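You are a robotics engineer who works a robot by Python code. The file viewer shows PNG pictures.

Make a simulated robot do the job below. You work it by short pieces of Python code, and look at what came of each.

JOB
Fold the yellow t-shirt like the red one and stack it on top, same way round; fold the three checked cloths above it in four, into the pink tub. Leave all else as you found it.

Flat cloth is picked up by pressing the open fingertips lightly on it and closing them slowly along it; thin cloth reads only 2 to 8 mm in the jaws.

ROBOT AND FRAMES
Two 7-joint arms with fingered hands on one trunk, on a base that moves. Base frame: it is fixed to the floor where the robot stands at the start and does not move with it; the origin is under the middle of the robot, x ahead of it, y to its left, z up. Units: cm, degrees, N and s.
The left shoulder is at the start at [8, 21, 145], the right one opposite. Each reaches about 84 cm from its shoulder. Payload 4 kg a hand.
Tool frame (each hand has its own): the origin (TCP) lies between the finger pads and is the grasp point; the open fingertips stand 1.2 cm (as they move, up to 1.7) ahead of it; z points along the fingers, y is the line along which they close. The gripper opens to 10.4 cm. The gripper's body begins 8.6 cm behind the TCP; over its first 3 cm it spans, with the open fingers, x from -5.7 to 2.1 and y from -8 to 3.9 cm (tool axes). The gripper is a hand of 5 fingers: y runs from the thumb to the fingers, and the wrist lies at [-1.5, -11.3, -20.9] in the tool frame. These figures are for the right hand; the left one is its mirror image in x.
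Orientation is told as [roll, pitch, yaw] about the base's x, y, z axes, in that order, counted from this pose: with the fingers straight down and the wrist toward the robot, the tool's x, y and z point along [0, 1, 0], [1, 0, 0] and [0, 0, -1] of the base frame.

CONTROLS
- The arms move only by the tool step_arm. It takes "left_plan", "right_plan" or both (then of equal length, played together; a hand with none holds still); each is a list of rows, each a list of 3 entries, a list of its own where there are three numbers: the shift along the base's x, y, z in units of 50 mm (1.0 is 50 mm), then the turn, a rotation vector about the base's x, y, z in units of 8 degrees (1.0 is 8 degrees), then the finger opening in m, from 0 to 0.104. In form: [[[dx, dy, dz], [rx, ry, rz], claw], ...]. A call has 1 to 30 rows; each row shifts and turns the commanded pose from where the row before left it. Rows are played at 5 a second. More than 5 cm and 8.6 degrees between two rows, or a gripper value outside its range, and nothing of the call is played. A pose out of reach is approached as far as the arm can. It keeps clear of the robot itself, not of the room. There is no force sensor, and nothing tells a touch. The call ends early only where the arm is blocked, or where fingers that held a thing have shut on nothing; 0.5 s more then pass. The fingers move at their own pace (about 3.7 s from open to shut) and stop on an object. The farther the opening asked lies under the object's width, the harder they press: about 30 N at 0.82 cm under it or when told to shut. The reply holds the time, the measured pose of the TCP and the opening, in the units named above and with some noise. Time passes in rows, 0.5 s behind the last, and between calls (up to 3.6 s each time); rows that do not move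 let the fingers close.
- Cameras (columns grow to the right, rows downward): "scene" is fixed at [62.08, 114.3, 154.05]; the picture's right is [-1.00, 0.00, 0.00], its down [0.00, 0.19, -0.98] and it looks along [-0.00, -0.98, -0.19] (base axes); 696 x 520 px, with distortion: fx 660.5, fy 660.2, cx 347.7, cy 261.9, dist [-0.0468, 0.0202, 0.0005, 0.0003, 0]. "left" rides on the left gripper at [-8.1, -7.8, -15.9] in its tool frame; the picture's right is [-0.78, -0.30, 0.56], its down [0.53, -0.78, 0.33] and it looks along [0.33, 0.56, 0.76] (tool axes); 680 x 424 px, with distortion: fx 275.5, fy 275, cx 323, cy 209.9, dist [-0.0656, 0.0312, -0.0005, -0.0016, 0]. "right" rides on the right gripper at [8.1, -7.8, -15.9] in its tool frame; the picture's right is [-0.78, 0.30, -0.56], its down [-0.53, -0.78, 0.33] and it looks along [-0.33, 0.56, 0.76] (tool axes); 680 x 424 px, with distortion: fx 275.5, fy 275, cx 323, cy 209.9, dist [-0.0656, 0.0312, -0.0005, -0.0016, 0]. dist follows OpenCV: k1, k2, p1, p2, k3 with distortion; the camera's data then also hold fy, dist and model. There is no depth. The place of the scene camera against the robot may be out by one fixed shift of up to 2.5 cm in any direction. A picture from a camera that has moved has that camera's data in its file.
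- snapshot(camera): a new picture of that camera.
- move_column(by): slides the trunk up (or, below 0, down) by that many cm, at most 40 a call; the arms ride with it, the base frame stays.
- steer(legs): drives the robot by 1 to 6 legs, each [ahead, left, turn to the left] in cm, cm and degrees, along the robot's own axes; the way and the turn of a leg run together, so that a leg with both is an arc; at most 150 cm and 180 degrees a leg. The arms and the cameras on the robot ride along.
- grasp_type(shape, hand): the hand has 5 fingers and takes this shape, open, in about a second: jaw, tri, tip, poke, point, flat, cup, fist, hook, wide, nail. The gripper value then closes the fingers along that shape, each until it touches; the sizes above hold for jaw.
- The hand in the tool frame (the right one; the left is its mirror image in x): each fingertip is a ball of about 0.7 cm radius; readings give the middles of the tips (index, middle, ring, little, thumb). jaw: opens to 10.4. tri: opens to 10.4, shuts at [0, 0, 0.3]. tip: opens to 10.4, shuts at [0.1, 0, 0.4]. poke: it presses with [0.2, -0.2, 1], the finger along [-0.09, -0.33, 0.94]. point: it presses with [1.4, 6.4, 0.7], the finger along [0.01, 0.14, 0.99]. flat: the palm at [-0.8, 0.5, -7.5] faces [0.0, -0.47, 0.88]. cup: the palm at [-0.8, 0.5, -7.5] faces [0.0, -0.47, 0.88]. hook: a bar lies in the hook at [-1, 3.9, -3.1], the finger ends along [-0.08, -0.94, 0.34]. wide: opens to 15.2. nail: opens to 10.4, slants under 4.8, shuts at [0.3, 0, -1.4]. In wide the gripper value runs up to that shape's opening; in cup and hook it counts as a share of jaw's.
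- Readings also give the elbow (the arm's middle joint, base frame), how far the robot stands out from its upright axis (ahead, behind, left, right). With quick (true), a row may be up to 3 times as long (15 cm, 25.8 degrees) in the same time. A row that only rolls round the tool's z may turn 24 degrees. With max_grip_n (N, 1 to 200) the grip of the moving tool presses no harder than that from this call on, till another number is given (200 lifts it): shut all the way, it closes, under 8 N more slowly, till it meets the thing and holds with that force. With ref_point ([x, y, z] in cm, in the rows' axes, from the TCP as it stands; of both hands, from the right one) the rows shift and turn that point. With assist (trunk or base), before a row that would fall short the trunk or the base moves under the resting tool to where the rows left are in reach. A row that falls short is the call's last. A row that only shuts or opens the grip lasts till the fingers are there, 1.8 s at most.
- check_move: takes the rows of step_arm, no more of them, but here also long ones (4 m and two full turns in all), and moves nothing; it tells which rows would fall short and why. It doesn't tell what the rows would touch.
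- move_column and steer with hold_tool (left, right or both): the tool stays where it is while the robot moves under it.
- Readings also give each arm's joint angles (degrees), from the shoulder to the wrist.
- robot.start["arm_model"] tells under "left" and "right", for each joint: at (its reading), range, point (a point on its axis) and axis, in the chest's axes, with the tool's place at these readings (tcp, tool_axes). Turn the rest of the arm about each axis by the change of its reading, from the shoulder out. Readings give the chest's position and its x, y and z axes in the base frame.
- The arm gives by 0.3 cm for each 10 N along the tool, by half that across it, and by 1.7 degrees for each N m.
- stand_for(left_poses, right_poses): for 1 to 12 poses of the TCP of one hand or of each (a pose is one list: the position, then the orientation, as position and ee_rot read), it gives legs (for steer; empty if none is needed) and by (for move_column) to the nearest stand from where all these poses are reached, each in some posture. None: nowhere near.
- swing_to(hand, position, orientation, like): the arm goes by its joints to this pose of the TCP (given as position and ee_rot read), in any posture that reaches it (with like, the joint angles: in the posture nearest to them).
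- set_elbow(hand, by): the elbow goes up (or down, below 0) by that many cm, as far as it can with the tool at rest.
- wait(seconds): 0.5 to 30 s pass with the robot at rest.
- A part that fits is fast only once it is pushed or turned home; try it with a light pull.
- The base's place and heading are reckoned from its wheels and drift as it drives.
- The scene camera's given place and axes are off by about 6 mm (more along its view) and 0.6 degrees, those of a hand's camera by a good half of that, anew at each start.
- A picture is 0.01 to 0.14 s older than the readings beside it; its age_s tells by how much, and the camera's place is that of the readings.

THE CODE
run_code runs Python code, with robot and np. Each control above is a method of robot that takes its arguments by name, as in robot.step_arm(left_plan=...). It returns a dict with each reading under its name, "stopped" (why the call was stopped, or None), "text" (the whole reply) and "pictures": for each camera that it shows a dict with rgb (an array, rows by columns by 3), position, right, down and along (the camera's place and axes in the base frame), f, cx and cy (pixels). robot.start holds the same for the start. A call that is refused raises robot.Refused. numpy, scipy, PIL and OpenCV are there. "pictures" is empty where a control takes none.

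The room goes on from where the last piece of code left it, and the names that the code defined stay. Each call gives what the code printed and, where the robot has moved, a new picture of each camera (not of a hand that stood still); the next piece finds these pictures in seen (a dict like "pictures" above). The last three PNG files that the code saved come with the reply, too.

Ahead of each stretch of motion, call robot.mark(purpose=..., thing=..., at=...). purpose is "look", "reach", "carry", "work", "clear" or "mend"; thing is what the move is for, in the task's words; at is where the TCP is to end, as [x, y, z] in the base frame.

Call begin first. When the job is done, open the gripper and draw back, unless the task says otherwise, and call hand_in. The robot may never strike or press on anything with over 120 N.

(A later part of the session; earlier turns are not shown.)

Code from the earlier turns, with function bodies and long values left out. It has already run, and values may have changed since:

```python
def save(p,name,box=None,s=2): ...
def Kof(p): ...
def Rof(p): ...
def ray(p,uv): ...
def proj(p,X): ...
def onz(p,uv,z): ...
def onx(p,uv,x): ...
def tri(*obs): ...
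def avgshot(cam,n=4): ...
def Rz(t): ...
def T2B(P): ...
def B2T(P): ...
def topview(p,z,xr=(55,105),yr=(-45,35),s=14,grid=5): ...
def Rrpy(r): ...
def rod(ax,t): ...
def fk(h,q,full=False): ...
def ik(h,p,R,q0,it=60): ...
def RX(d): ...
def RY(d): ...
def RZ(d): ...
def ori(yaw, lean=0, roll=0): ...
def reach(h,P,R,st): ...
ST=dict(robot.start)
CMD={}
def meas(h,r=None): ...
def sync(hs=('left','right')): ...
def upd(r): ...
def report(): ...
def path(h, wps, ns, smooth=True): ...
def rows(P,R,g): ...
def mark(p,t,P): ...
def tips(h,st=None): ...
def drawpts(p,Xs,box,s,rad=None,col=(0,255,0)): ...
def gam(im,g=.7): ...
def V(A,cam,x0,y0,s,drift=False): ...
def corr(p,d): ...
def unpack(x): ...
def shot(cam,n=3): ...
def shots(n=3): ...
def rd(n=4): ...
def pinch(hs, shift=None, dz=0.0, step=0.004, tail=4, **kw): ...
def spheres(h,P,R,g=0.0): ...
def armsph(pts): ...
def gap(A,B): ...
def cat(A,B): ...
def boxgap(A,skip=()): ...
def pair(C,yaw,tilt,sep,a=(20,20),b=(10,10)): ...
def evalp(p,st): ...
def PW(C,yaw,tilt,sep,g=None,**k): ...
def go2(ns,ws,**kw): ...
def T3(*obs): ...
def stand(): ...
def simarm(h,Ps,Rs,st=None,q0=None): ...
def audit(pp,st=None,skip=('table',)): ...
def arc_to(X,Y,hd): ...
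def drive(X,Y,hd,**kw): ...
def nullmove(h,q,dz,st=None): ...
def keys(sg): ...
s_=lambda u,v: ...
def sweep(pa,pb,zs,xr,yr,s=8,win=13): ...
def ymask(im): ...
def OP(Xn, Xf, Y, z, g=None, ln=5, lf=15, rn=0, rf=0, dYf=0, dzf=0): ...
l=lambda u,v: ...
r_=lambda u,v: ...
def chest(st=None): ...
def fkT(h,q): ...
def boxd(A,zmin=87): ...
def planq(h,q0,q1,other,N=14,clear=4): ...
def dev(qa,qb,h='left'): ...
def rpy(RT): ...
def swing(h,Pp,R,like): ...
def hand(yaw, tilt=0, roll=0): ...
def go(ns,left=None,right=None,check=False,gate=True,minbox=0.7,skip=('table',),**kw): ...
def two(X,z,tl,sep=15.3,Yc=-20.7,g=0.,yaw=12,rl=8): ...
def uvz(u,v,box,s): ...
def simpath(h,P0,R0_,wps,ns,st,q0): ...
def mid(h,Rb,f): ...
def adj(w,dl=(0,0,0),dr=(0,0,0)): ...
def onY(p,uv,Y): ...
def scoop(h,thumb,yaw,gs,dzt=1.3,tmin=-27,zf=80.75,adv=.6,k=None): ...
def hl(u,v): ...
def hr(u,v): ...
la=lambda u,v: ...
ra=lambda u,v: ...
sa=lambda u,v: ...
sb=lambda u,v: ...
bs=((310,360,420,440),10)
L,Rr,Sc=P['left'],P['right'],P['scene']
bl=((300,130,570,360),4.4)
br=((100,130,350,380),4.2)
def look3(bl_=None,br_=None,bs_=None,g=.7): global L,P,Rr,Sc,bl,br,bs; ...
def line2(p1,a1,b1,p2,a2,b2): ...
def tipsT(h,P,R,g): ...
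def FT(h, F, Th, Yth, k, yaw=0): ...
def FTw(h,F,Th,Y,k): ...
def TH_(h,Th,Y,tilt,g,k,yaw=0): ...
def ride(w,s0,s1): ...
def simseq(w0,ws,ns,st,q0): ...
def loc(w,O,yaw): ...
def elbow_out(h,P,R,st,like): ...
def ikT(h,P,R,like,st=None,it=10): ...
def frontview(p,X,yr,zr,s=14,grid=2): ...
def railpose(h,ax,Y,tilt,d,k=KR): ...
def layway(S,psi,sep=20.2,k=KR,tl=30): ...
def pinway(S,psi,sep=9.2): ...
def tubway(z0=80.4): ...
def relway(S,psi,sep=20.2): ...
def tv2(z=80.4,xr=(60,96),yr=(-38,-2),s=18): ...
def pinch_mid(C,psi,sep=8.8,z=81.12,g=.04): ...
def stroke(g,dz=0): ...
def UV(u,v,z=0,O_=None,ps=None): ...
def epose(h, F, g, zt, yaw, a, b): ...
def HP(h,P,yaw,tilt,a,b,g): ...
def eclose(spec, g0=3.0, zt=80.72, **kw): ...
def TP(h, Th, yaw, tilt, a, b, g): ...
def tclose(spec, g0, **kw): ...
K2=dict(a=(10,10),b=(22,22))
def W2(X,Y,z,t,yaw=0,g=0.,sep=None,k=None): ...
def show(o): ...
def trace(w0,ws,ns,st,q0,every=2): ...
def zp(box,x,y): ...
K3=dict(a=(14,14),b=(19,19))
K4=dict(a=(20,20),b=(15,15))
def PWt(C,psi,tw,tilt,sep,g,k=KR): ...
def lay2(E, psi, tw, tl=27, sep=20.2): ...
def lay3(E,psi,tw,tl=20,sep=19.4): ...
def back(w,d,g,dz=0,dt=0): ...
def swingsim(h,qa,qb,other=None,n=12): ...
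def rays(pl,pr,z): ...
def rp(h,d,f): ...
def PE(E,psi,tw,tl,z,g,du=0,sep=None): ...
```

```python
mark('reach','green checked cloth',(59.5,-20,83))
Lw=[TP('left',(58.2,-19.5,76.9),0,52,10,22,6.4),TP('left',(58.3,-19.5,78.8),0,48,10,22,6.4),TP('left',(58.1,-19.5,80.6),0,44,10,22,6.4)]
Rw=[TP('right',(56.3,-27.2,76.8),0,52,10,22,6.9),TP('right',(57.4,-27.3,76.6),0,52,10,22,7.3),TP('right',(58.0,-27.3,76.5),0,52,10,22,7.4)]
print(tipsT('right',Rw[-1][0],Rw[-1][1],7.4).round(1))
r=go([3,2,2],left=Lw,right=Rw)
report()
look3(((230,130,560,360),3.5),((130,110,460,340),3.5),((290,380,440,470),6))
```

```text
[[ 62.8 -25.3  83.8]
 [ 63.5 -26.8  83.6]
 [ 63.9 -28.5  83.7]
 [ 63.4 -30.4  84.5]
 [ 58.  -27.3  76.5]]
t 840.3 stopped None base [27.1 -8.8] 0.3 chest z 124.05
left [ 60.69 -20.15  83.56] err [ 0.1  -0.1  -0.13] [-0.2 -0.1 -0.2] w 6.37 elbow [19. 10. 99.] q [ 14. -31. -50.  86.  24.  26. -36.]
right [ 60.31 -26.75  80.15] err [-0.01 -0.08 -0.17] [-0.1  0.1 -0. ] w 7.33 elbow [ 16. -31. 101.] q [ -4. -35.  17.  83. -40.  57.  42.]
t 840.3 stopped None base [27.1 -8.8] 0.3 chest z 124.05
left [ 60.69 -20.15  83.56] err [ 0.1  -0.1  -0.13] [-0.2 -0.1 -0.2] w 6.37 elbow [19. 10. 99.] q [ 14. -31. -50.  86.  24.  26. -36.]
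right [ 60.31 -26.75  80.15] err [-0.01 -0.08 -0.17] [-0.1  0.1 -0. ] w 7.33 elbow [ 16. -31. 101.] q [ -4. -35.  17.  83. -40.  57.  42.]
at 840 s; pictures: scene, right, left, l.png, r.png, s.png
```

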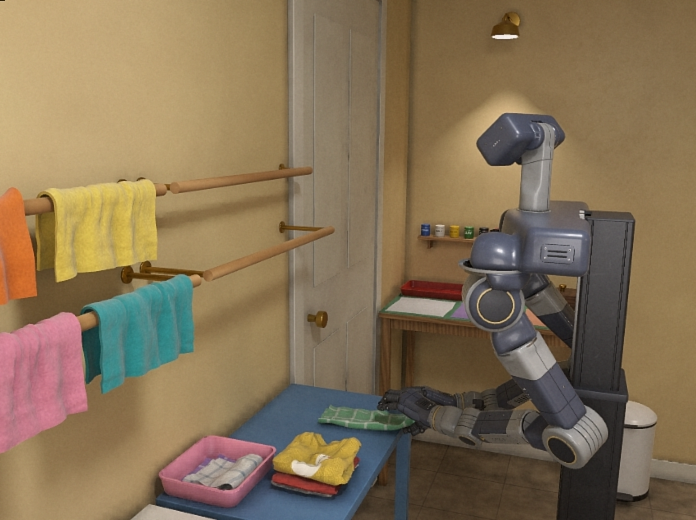

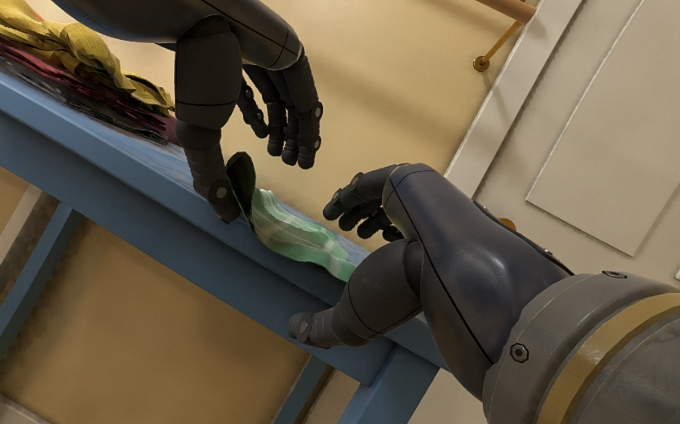

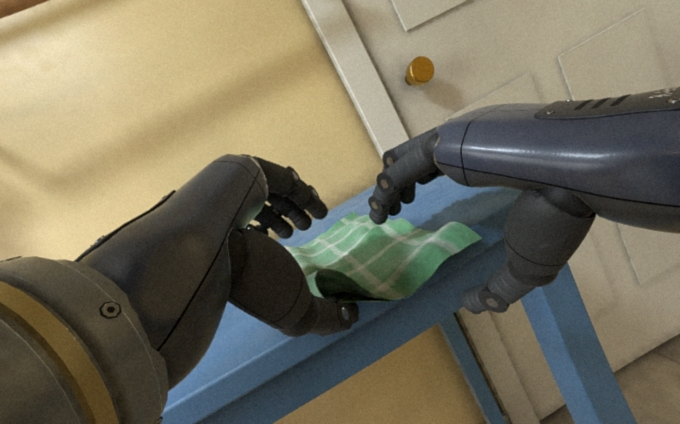

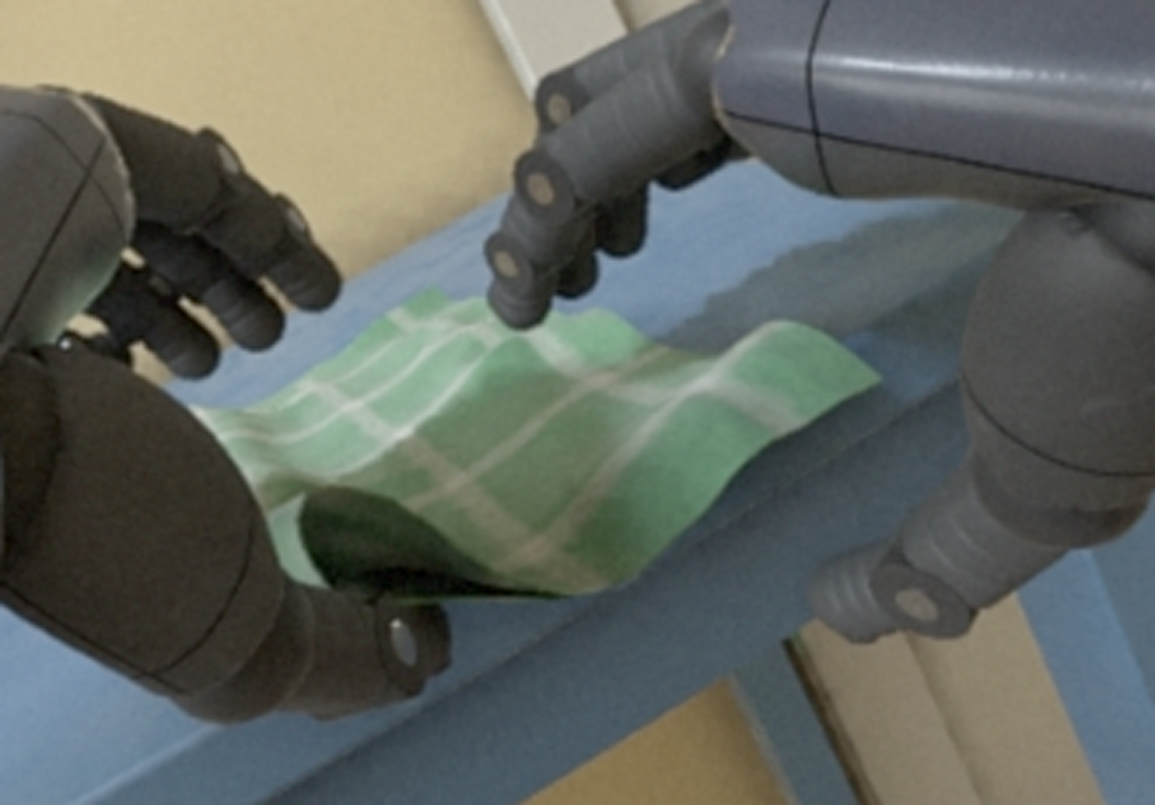

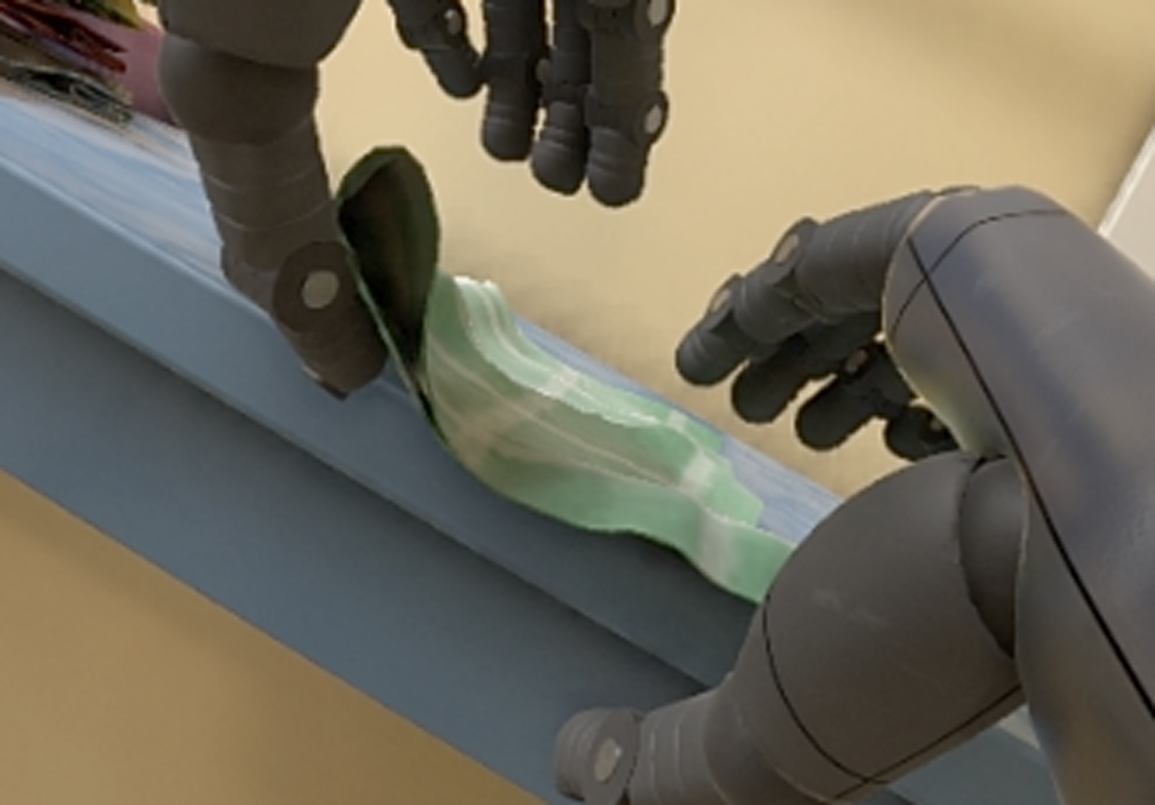

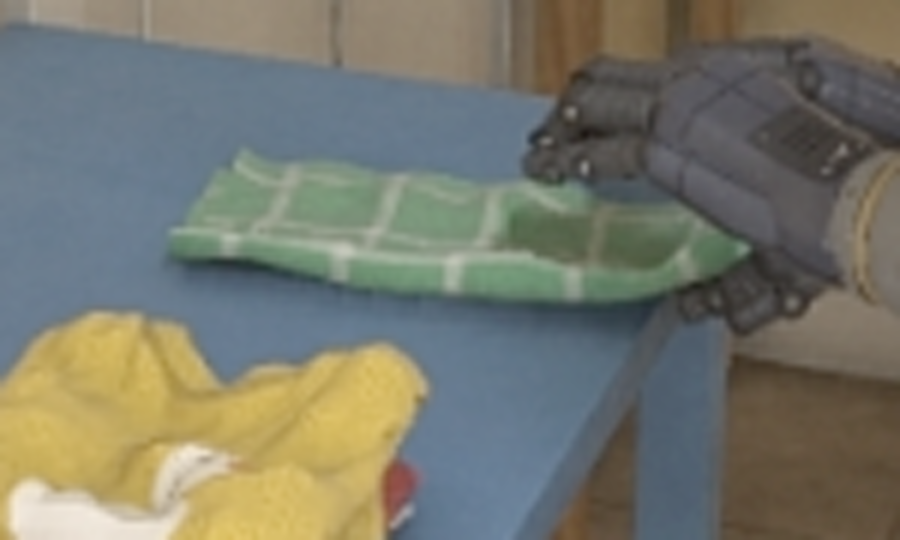

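```python
r=tclose({'left':((58.1,-19.5,80.6),(58.4,-19.6,81.1),0,44,10,22)},6.4,max_grip_n=13)
report()
look3()
```

```text
t 844.0 stopped None base [27.1 -8.8] 0.3 chest z 124.05
left [ 58.95 -19.7   81.86] err [ 0.08 -0.04 -0.1 ] [-0.2 -0.2 -0.1] w 0.0 elbow [19. 11. 99.] q [ 10. -31. -48.  83.  23.  30. -34.]
right [ 60.3  -26.74  80.17] err [-0.01 -0.07 -0.15] [-0. -0. -0.] w 7.33 elbow [ 16. -31. 101.] q [ -4. -35.  17.  83. -40.  57.  42.]
left [[59.28, -20.63, 81.95], [59.84, -18.9, 81.45], [59.99, -17.13, 81.42], [59.83, -15.52, 82.08], [58.57, -19.69, 80.92]]
t 844.0 stopped None base [27.1 -8.8] 0.3 chest z 124.05
left [ 58.95 -19.7   81.86] err [ 0.08 -0.04 -0.1 ] [-0.2 -0.2 -0.1] w 0.0 elbow [19. 11. 99.] q [ 10. -31. -48.  83.  23.  30. -34.]
right [ 60.3  -26.74  80.17] err [-0.01 -0.07 -0.15] [-0. -0. -0.] w 7.33 elbow [ 16. -31. 101.] q [ -4. -35.  17.  83. -40.  57.  42.]
at 844 s; pictures: scene, left, l.png, r.png, s.png
```

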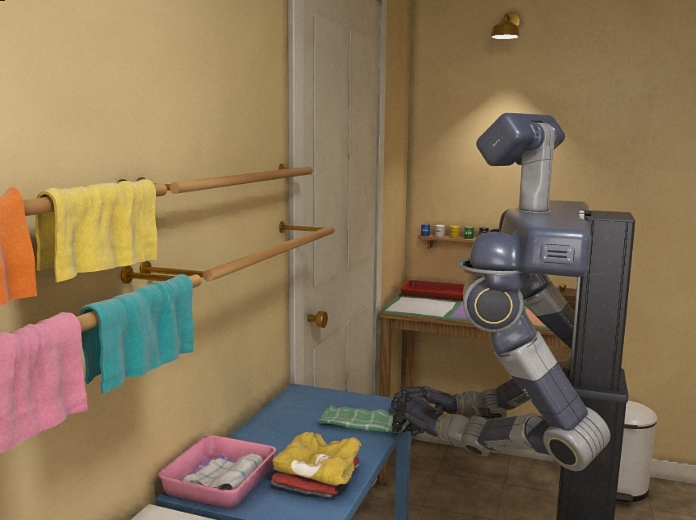

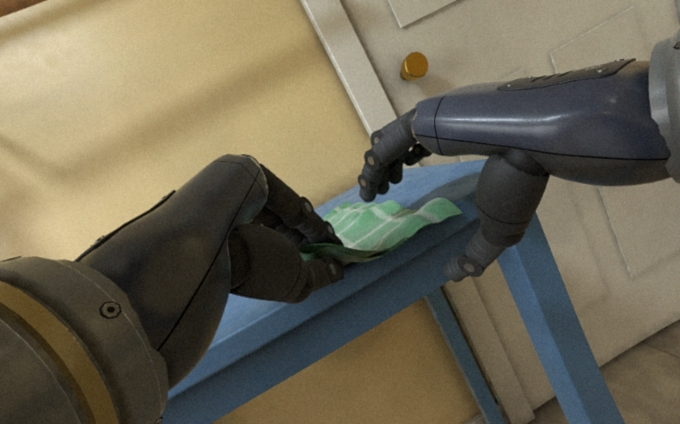

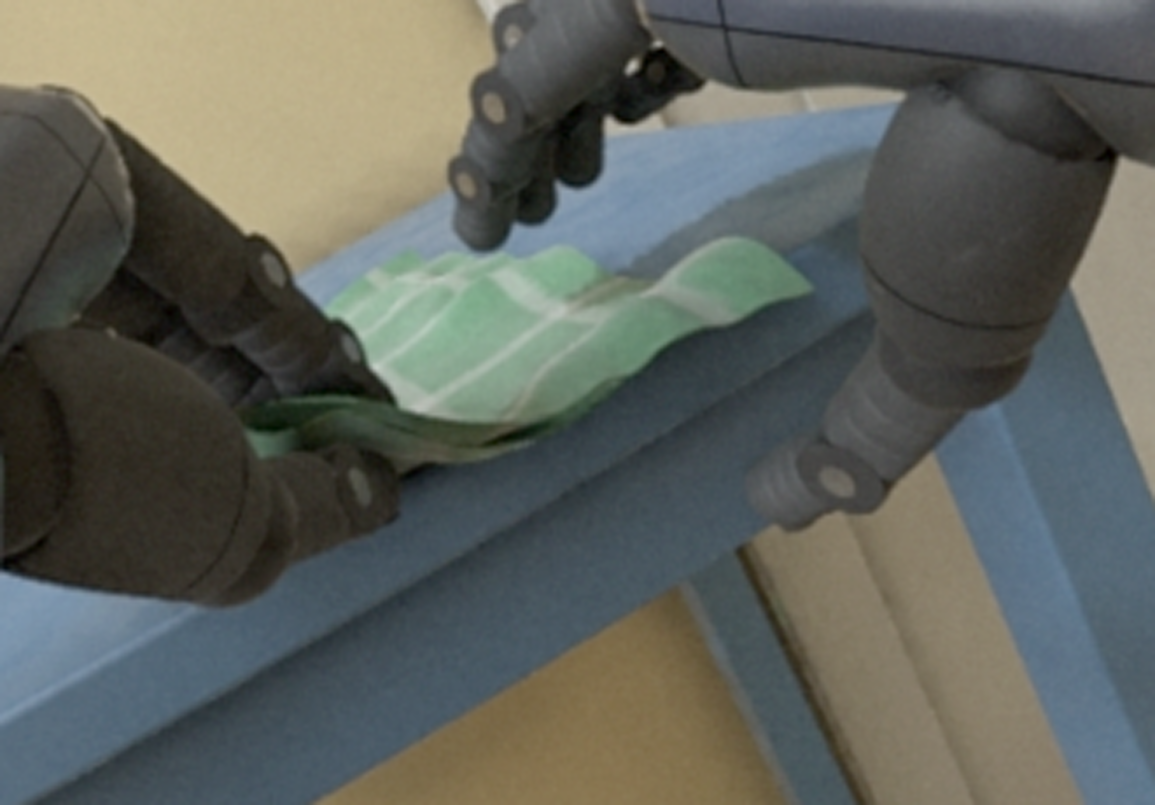

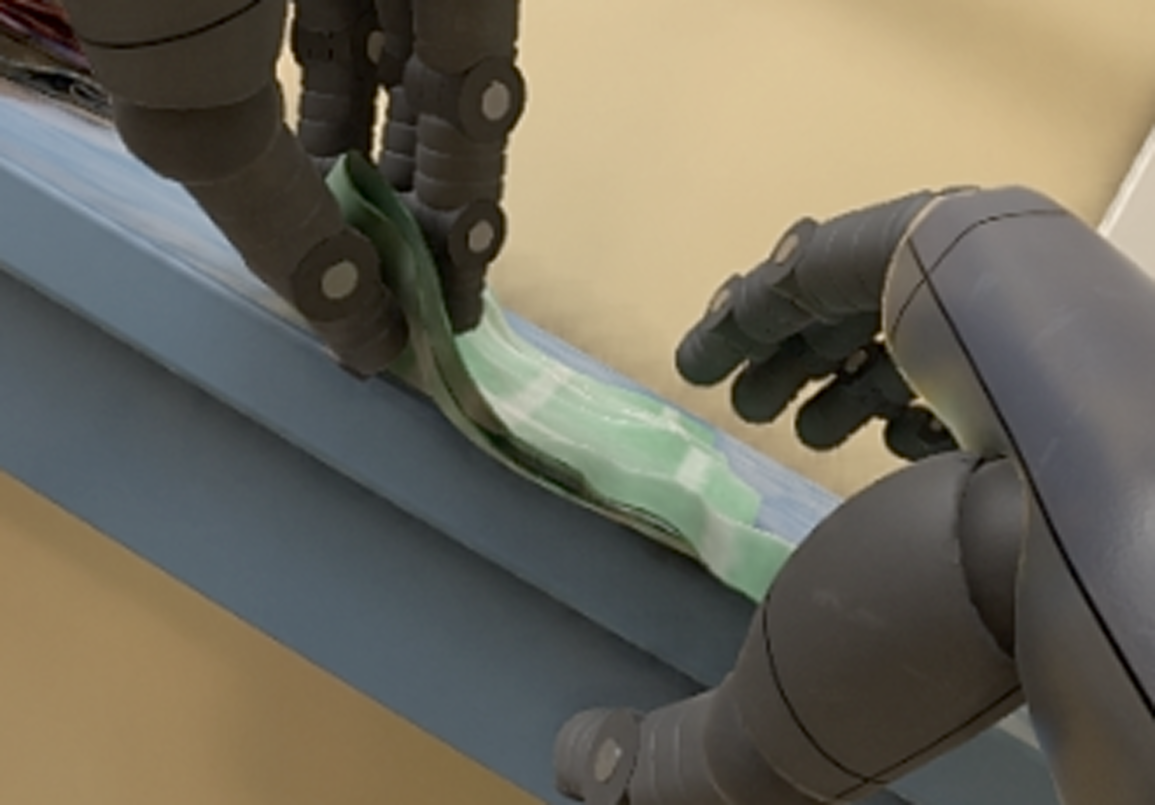

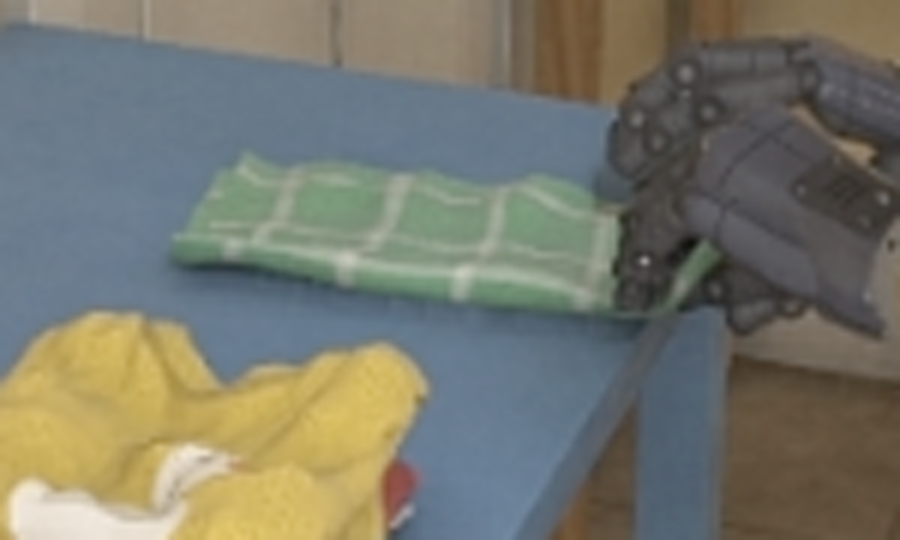

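```python
mark('work','green checked cloth',(56.8,-17.9,81.7))
P0,R0l=CMD['left'][0].copy(),CMD['left'][1].copy()
print(P0)
r=go([4],left=[(P0+[-2.1,1.8,-0.2],R0l,0.)])
look3()
```

```text
[ 58.86904385 -19.65930195  81.961093  ]
t 845.3 stopped None base [27.1 -8.8] 0.3 chest z 124.05
left [ 56.79 -17.91  81.6 ] err [ 0.02 -0.05 -0.16] [-0.2 -0.2 -0.2] w 0.0 elbow [ 17.  12. 100.] q [  3. -34. -42.  85.  21.  32. -31.]
right [ 60.29 -26.72  80.18] err [-0.03 -0.05 -0.14] [-0. -0. -0.] w 7.33 elbow [ 16. -31. 101.] q [ -4. -35.  17.  83. -40.  57.  42.]
at 845 s; pictures: scene, left, l.png, r.png, s.png
```

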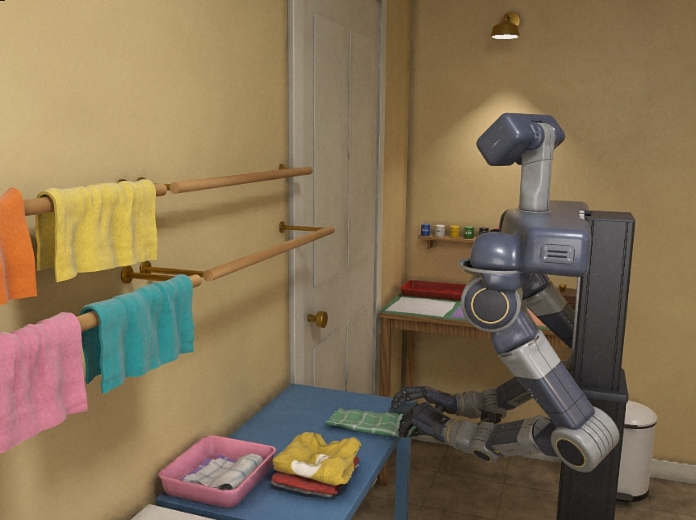

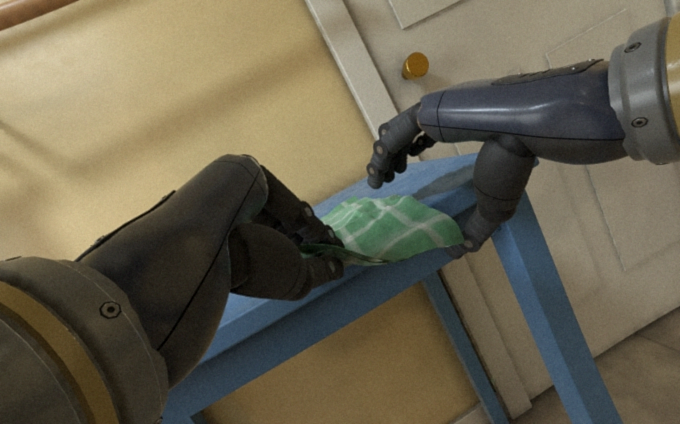

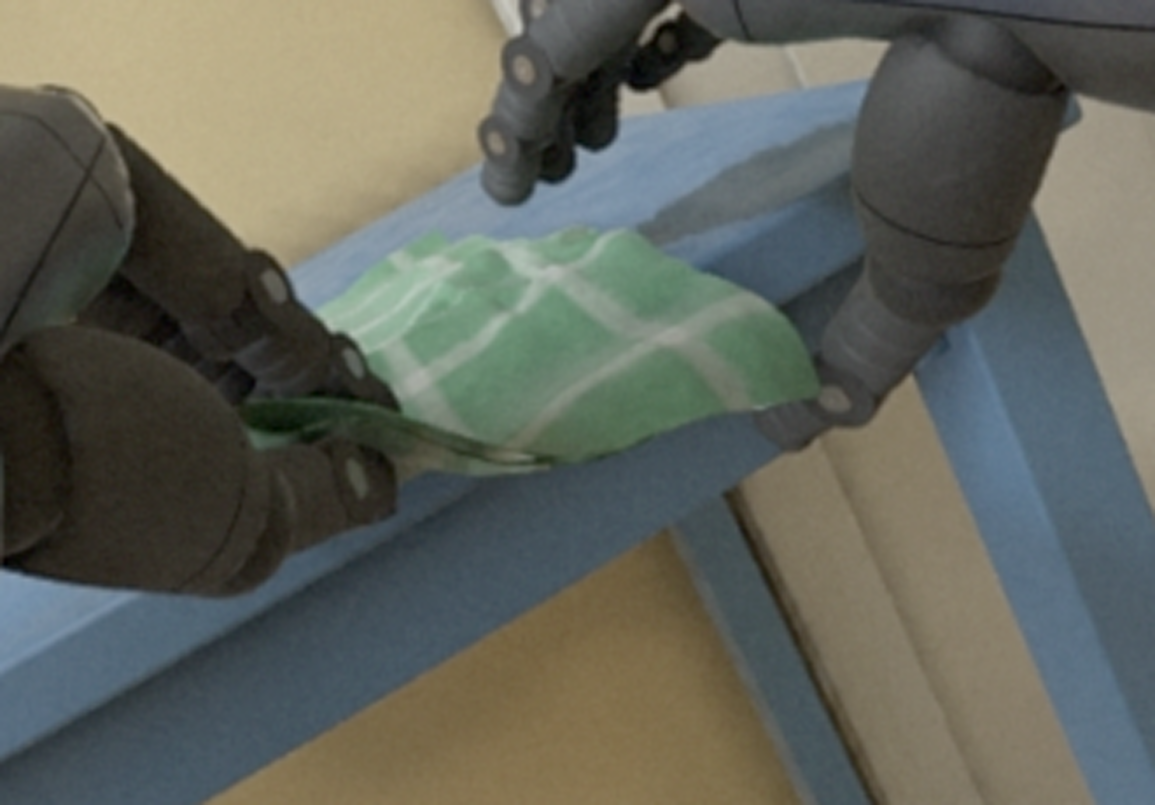

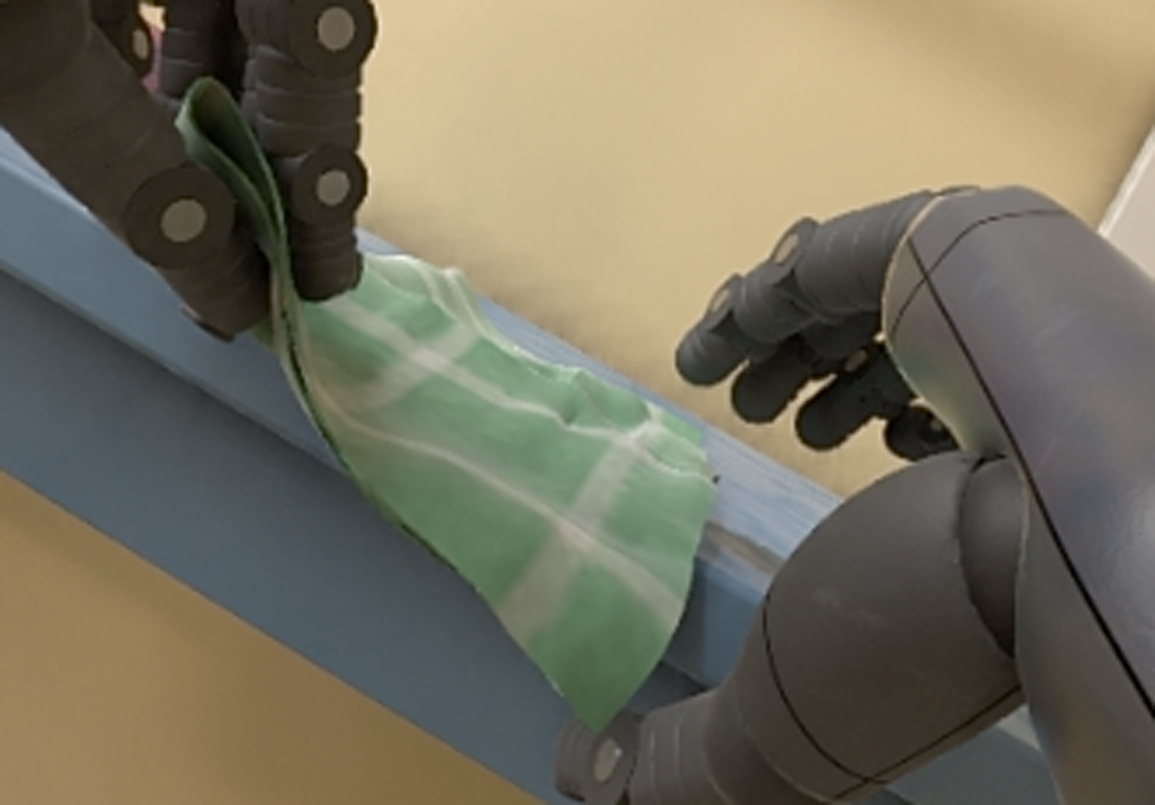

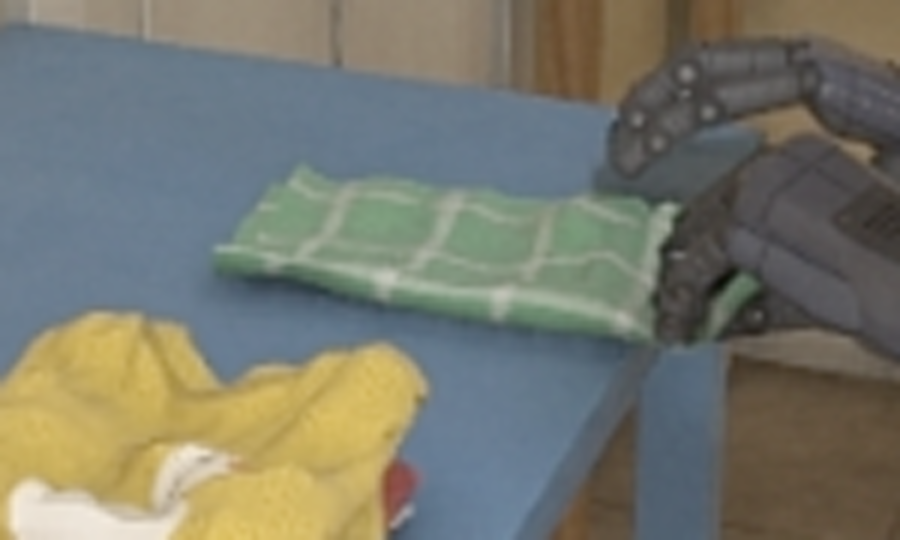

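```python
for a,b in [((818,398),(597,732)),((735,408),(522,645)),((655,335),(575,540)),((550,275),(645,435)),((510,445),(345,415)),((755,298),(683,612)),((620,230),(715,480))]:
    print(a,T3((L,zp(bl,*a)),(Rr,zp(br,*b))))
print(B2T(tips('right')).round(1)); print(B2T(tips('left')).round(1))
print(B2T(L['position']),B2T(Rr['position']))
look3(((330,180,500,290),7),((190,150,360,330),6),((370,395,430,450),14))
```

```text
(818, 398) (array([ 55.5, -27. ,  77.6]), [0.08, 0.08])
(735, 408) (array([ 55.6, -25.4,  78.2]), [0.0, 0.0])
(655, 335) (array([ 57.5, -25.2,  79.7]), [0.04, 0.04])
(550, 275) (array([ 61.7, -25. ,  81.2]), [0.26, 0.26])
(510, 445) (array([ 55.9, -20.9,  79.9]), [0.01, 0.01])
(755, 298) (array([ 56.9, -27.4,  79.6]), [0.07, 0.07])
(620, 230) (array([ 61. , -26.9,  81.3]), [0.08, 0.08])
[[ 62.8 -25.3  83.6]
 [ 63.5 -26.9  83.5]
 [ 63.7 -28.5  83.5]
 [ 63.5 -30.3  84.4]
 [ 58.  -27.2  76.3]]
[[ 57.  -18.7  81.7]
 [ 57.6 -17.1  81.2]
 [ 57.8 -15.3  81.2]
 [ 57.7 -13.7  81.8]
 [ 56.4 -18.   80.8]]
[ 37.87381313 -17.98473645  87.39246817] [ 40.5501507  -26.29954895  83.69769846]
at 845 s; pictures: l.png, r.png, s.png
```

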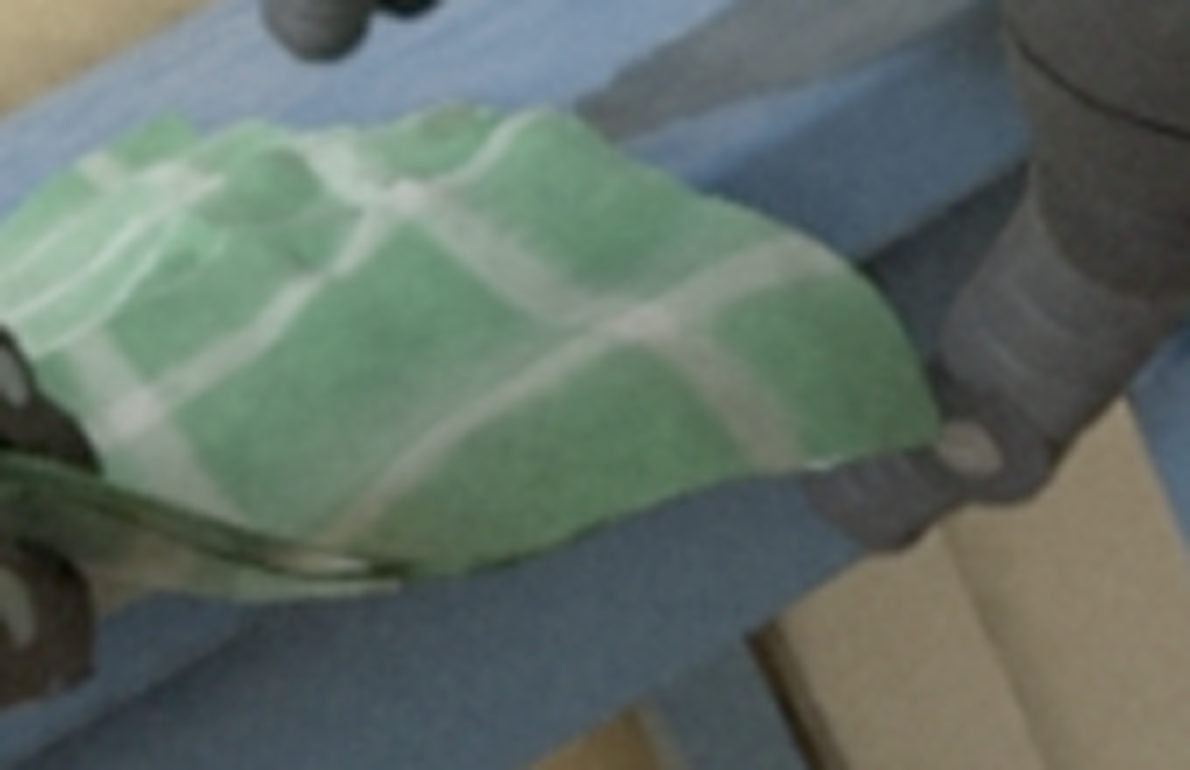

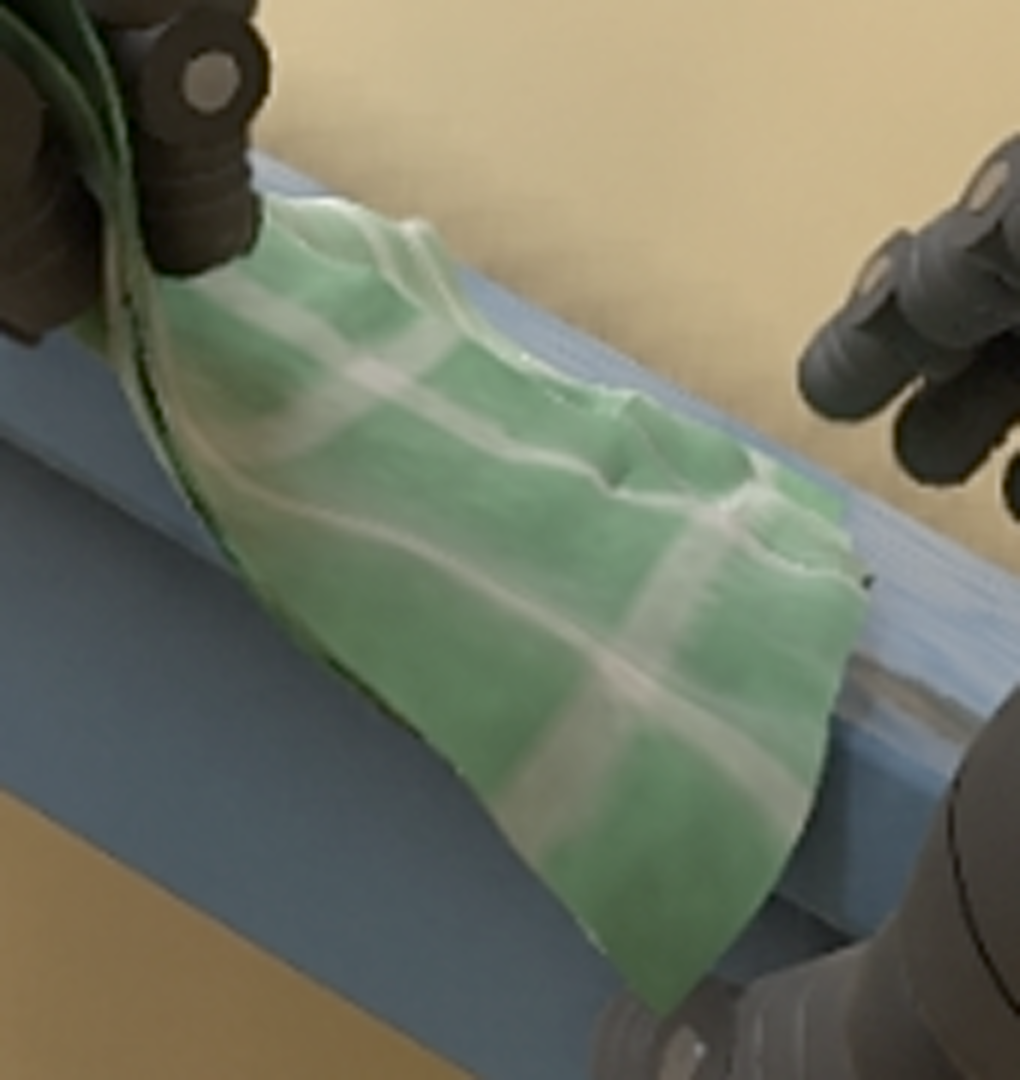

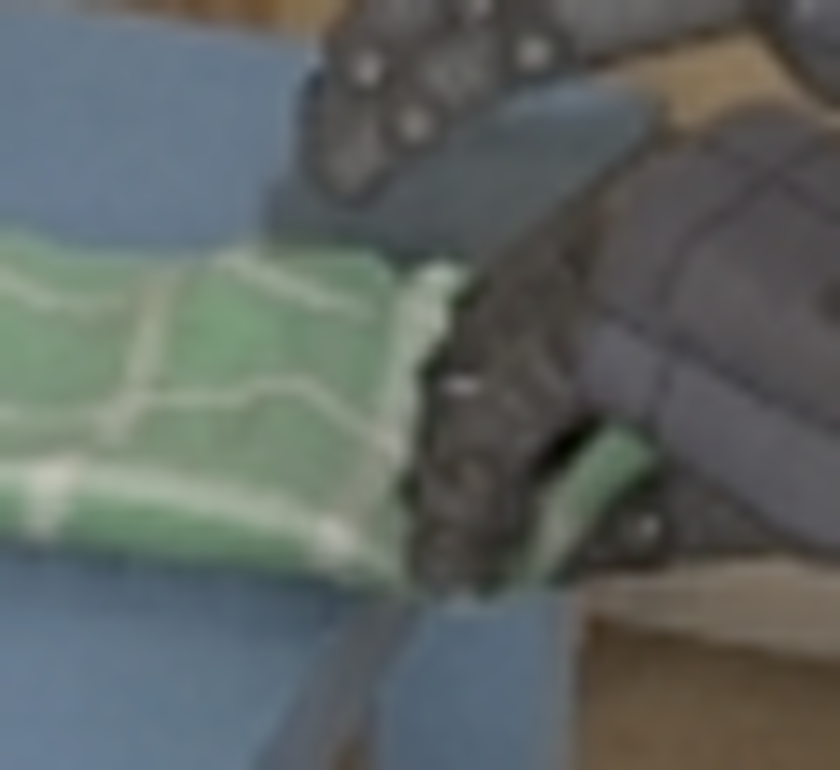

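```python
mark('reach','green checked cloth',(60,-25,83))
Rw=[TP('right',(58.3,-25.6,76.7),0,52,10,22,7.0),TP('right',(58.3,-25.4,78.8),0,48,10,22,6.7),TP('right',(58.1,-25.4,80.7),0,44,10,22,6.4)]
w0={h:CMD[h] for h in CMD}
q0={h:np.array(ST[h]['q']) if isinstance(ST.get(h),dict) and 'q' in ST[h] else None for h in ('left','right')}
print(ST.keys())
```

```text
dict_keys(['stopped', 'text', 'clock', 'left_position', 'left_ee_rot', 'left_width', 'left_shape', 'left_fingertips', 'left_joint angles', 'left_elbow', 'right_position', 'right_ee_rot', 'right_width', 'right_shape', 'right_fingertips', 'right_joint angles', 'right_elbow', 'trunk travel left (down, up)', 'robot x, y, heading', 'stands out', 'chest position', 'chest axes', 'pictures', 'arm_model', "left joints allow a turn about the tool's z of", "right joints allow a turn about the tool's z of", 'right hand out of reach, approached as far as the arm can', 'stopped in row 6 (left hand)'])
at 845 s; pictures: none, as the robot has not moved
```

```python
def Q(): return {h:np.array(ST[h+'_joint angles'],float) for h in ('left','right')}
Lh=(CMD['left'][0],CMD['left'][1],0.)
o=simseq(w0,[{'left':Lh,'right':w} for w in Rw],[2,2,2],stand(),Q());show(o)
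if o[1]>0.3:
    r=go([2,2,2],right=Rw)
    look3(((230,130,560,360),3.5),((130,110,460,340),3.5),((290,380,440,470),6))
```

```text
{'left': (0.0, 32, 11.6, 'stack'), 'right': (0.0, 24, 23.1, 'stack')} 2.5 {'left': [3.0, -34.0, -43.0, 85.0, 23.0, 32.0, -33.0], 'right': [-7.0, -42.0, 14.0, 99.0, -46.0, 40.0, 54.0]}
t 846.9 stopped None base [27.1 -8.8] 0.3 chest z 124.08
left [ 56.83 -17.92  81.6 ] err [ 0.06 -0.07 -0.16] [-0.2 -0.2 -0.1] w 0.0 elbow [ 17.  12. 100.] q [  3. -34. -42.  85.  21.  32. -31.]
right [ 60.57 -24.96  83.66] err [-0.02 -0.11 -0.13] [-0.1  0.3 -0.1] w 6.4 elbow [ 14. -32. 103.] q [ -7. -42.  14. 100. -46.  40.  54.]
at 847 s; pictures: scene, right, l.png, r.png, s.png
```

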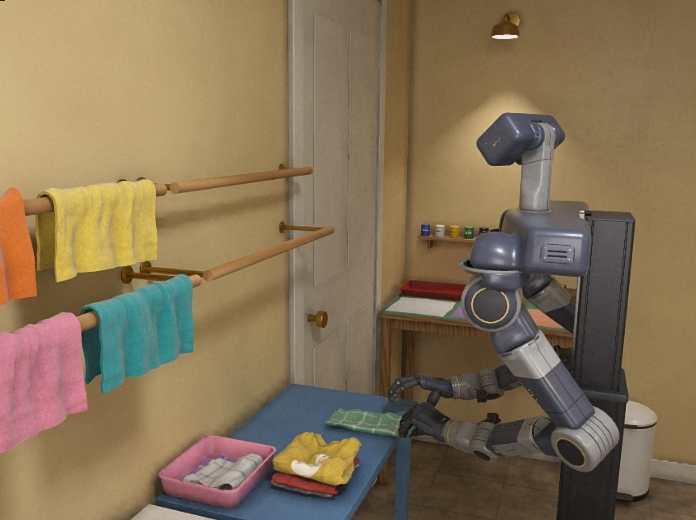

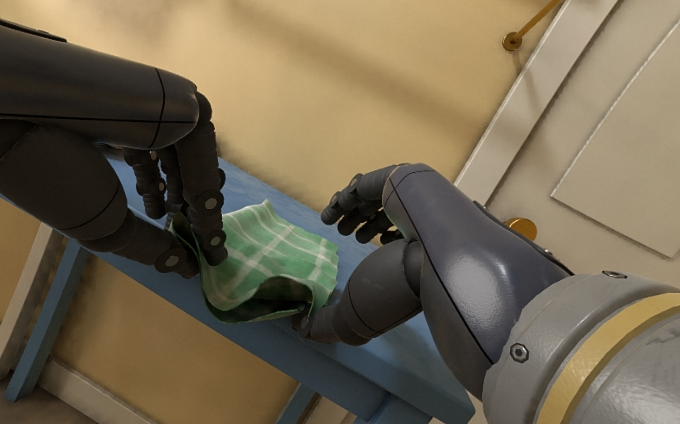

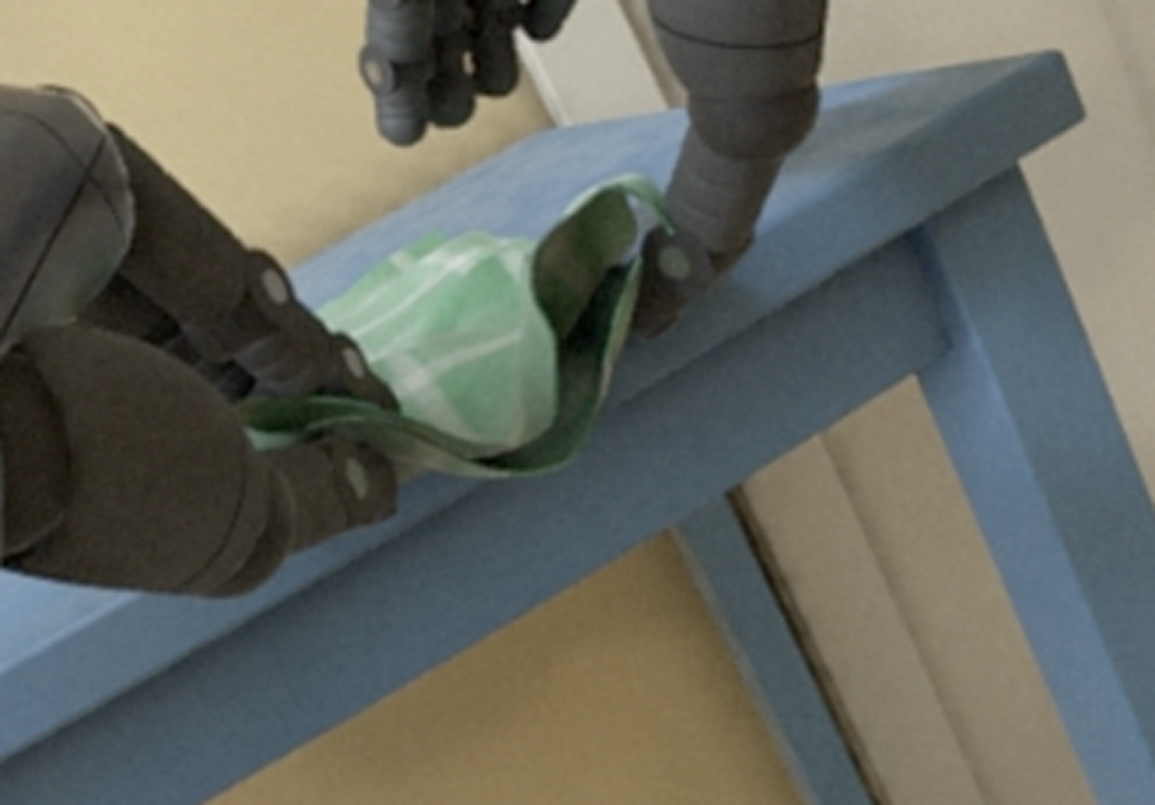

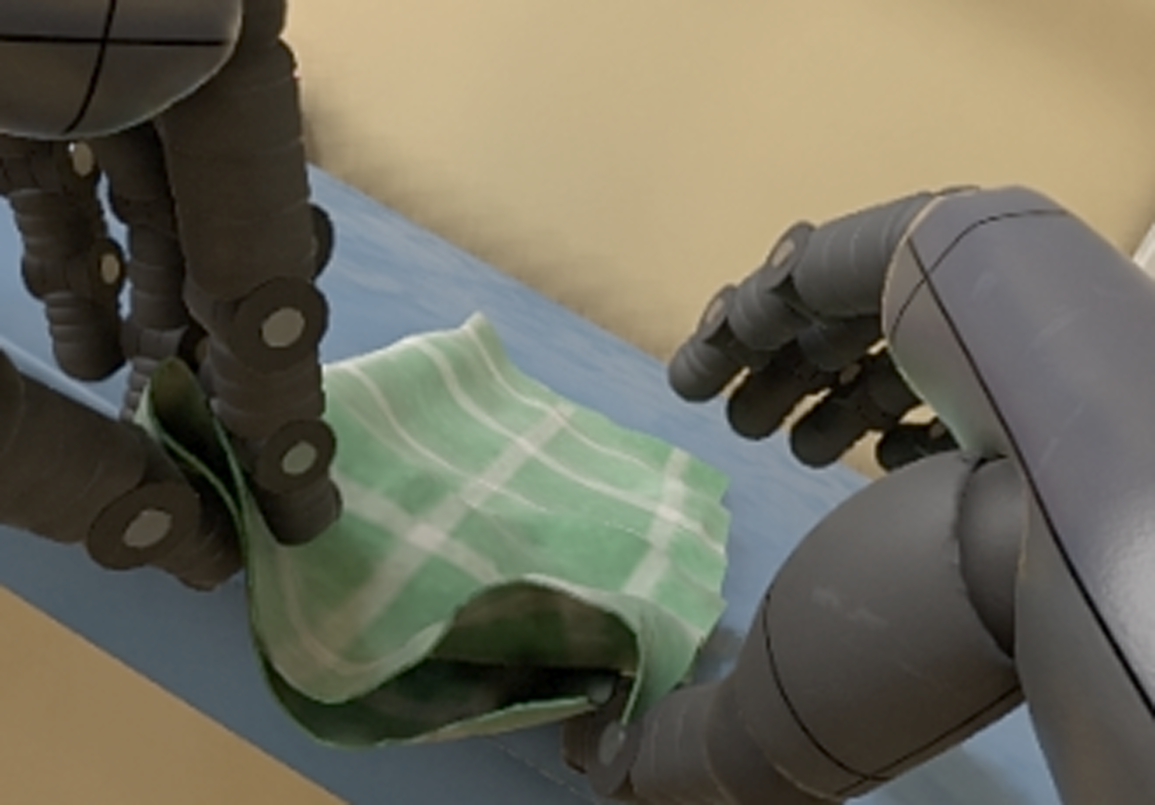

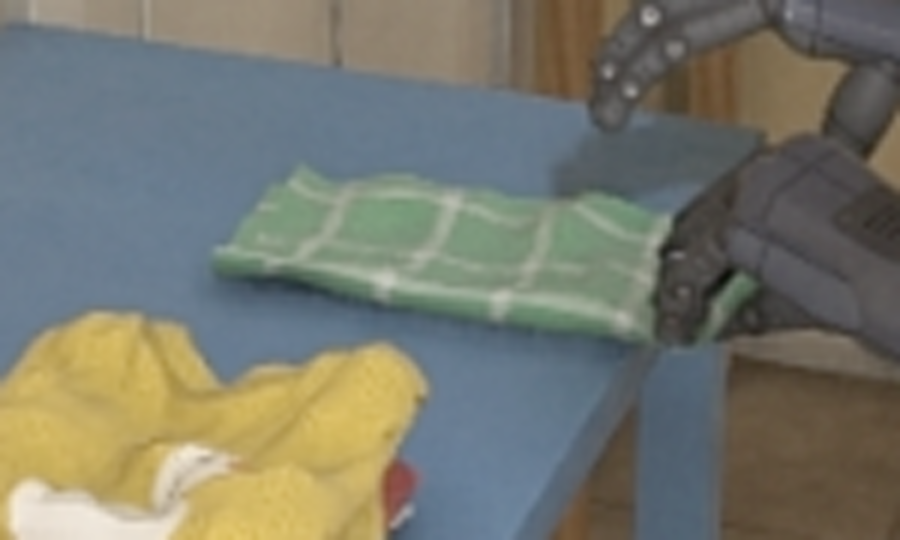

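```python
for a,b in [((672,232),(625,722)),((635,262),(600,697)),((620,178),(630,610)),((575,460),(350,745)),((535,265),(500,585))]:
    print(a,T3((L,zp(bl,*a)),(Rr,zp(br,*b))))
print(B2T(tips('right')).round(1))
look3(((350,165,460,275),9),((230,250,350,350),9),None,g=.55)
```

```text
(672, 232) (array([ 55.4, -25.7,  82.2]), [0.05, 0.05])
(635, 262) (array([ 56.6, -25.2,  81.7]), [0.05, 0.05])
(620, 178) (array([ 55. , -24.9,  83.9]), [0.2, 0.2])
(575, 460) (array([ 55.8, -21.9,  79. ]), [0.08, 0.08])
(535, 265) (array([ 55.6, -22.9,  83. ]), [0.1, 0.1])
[[ 63.2 -23.6  86.3]
 [ 63.9 -25.2  86.1]
 [ 64.3 -26.8  86.3]
 [ 64.2 -28.5  86.9]
 [ 58.1 -25.5  80.5]]
at 847 s; pictures: l.png, r.png, s.png
```

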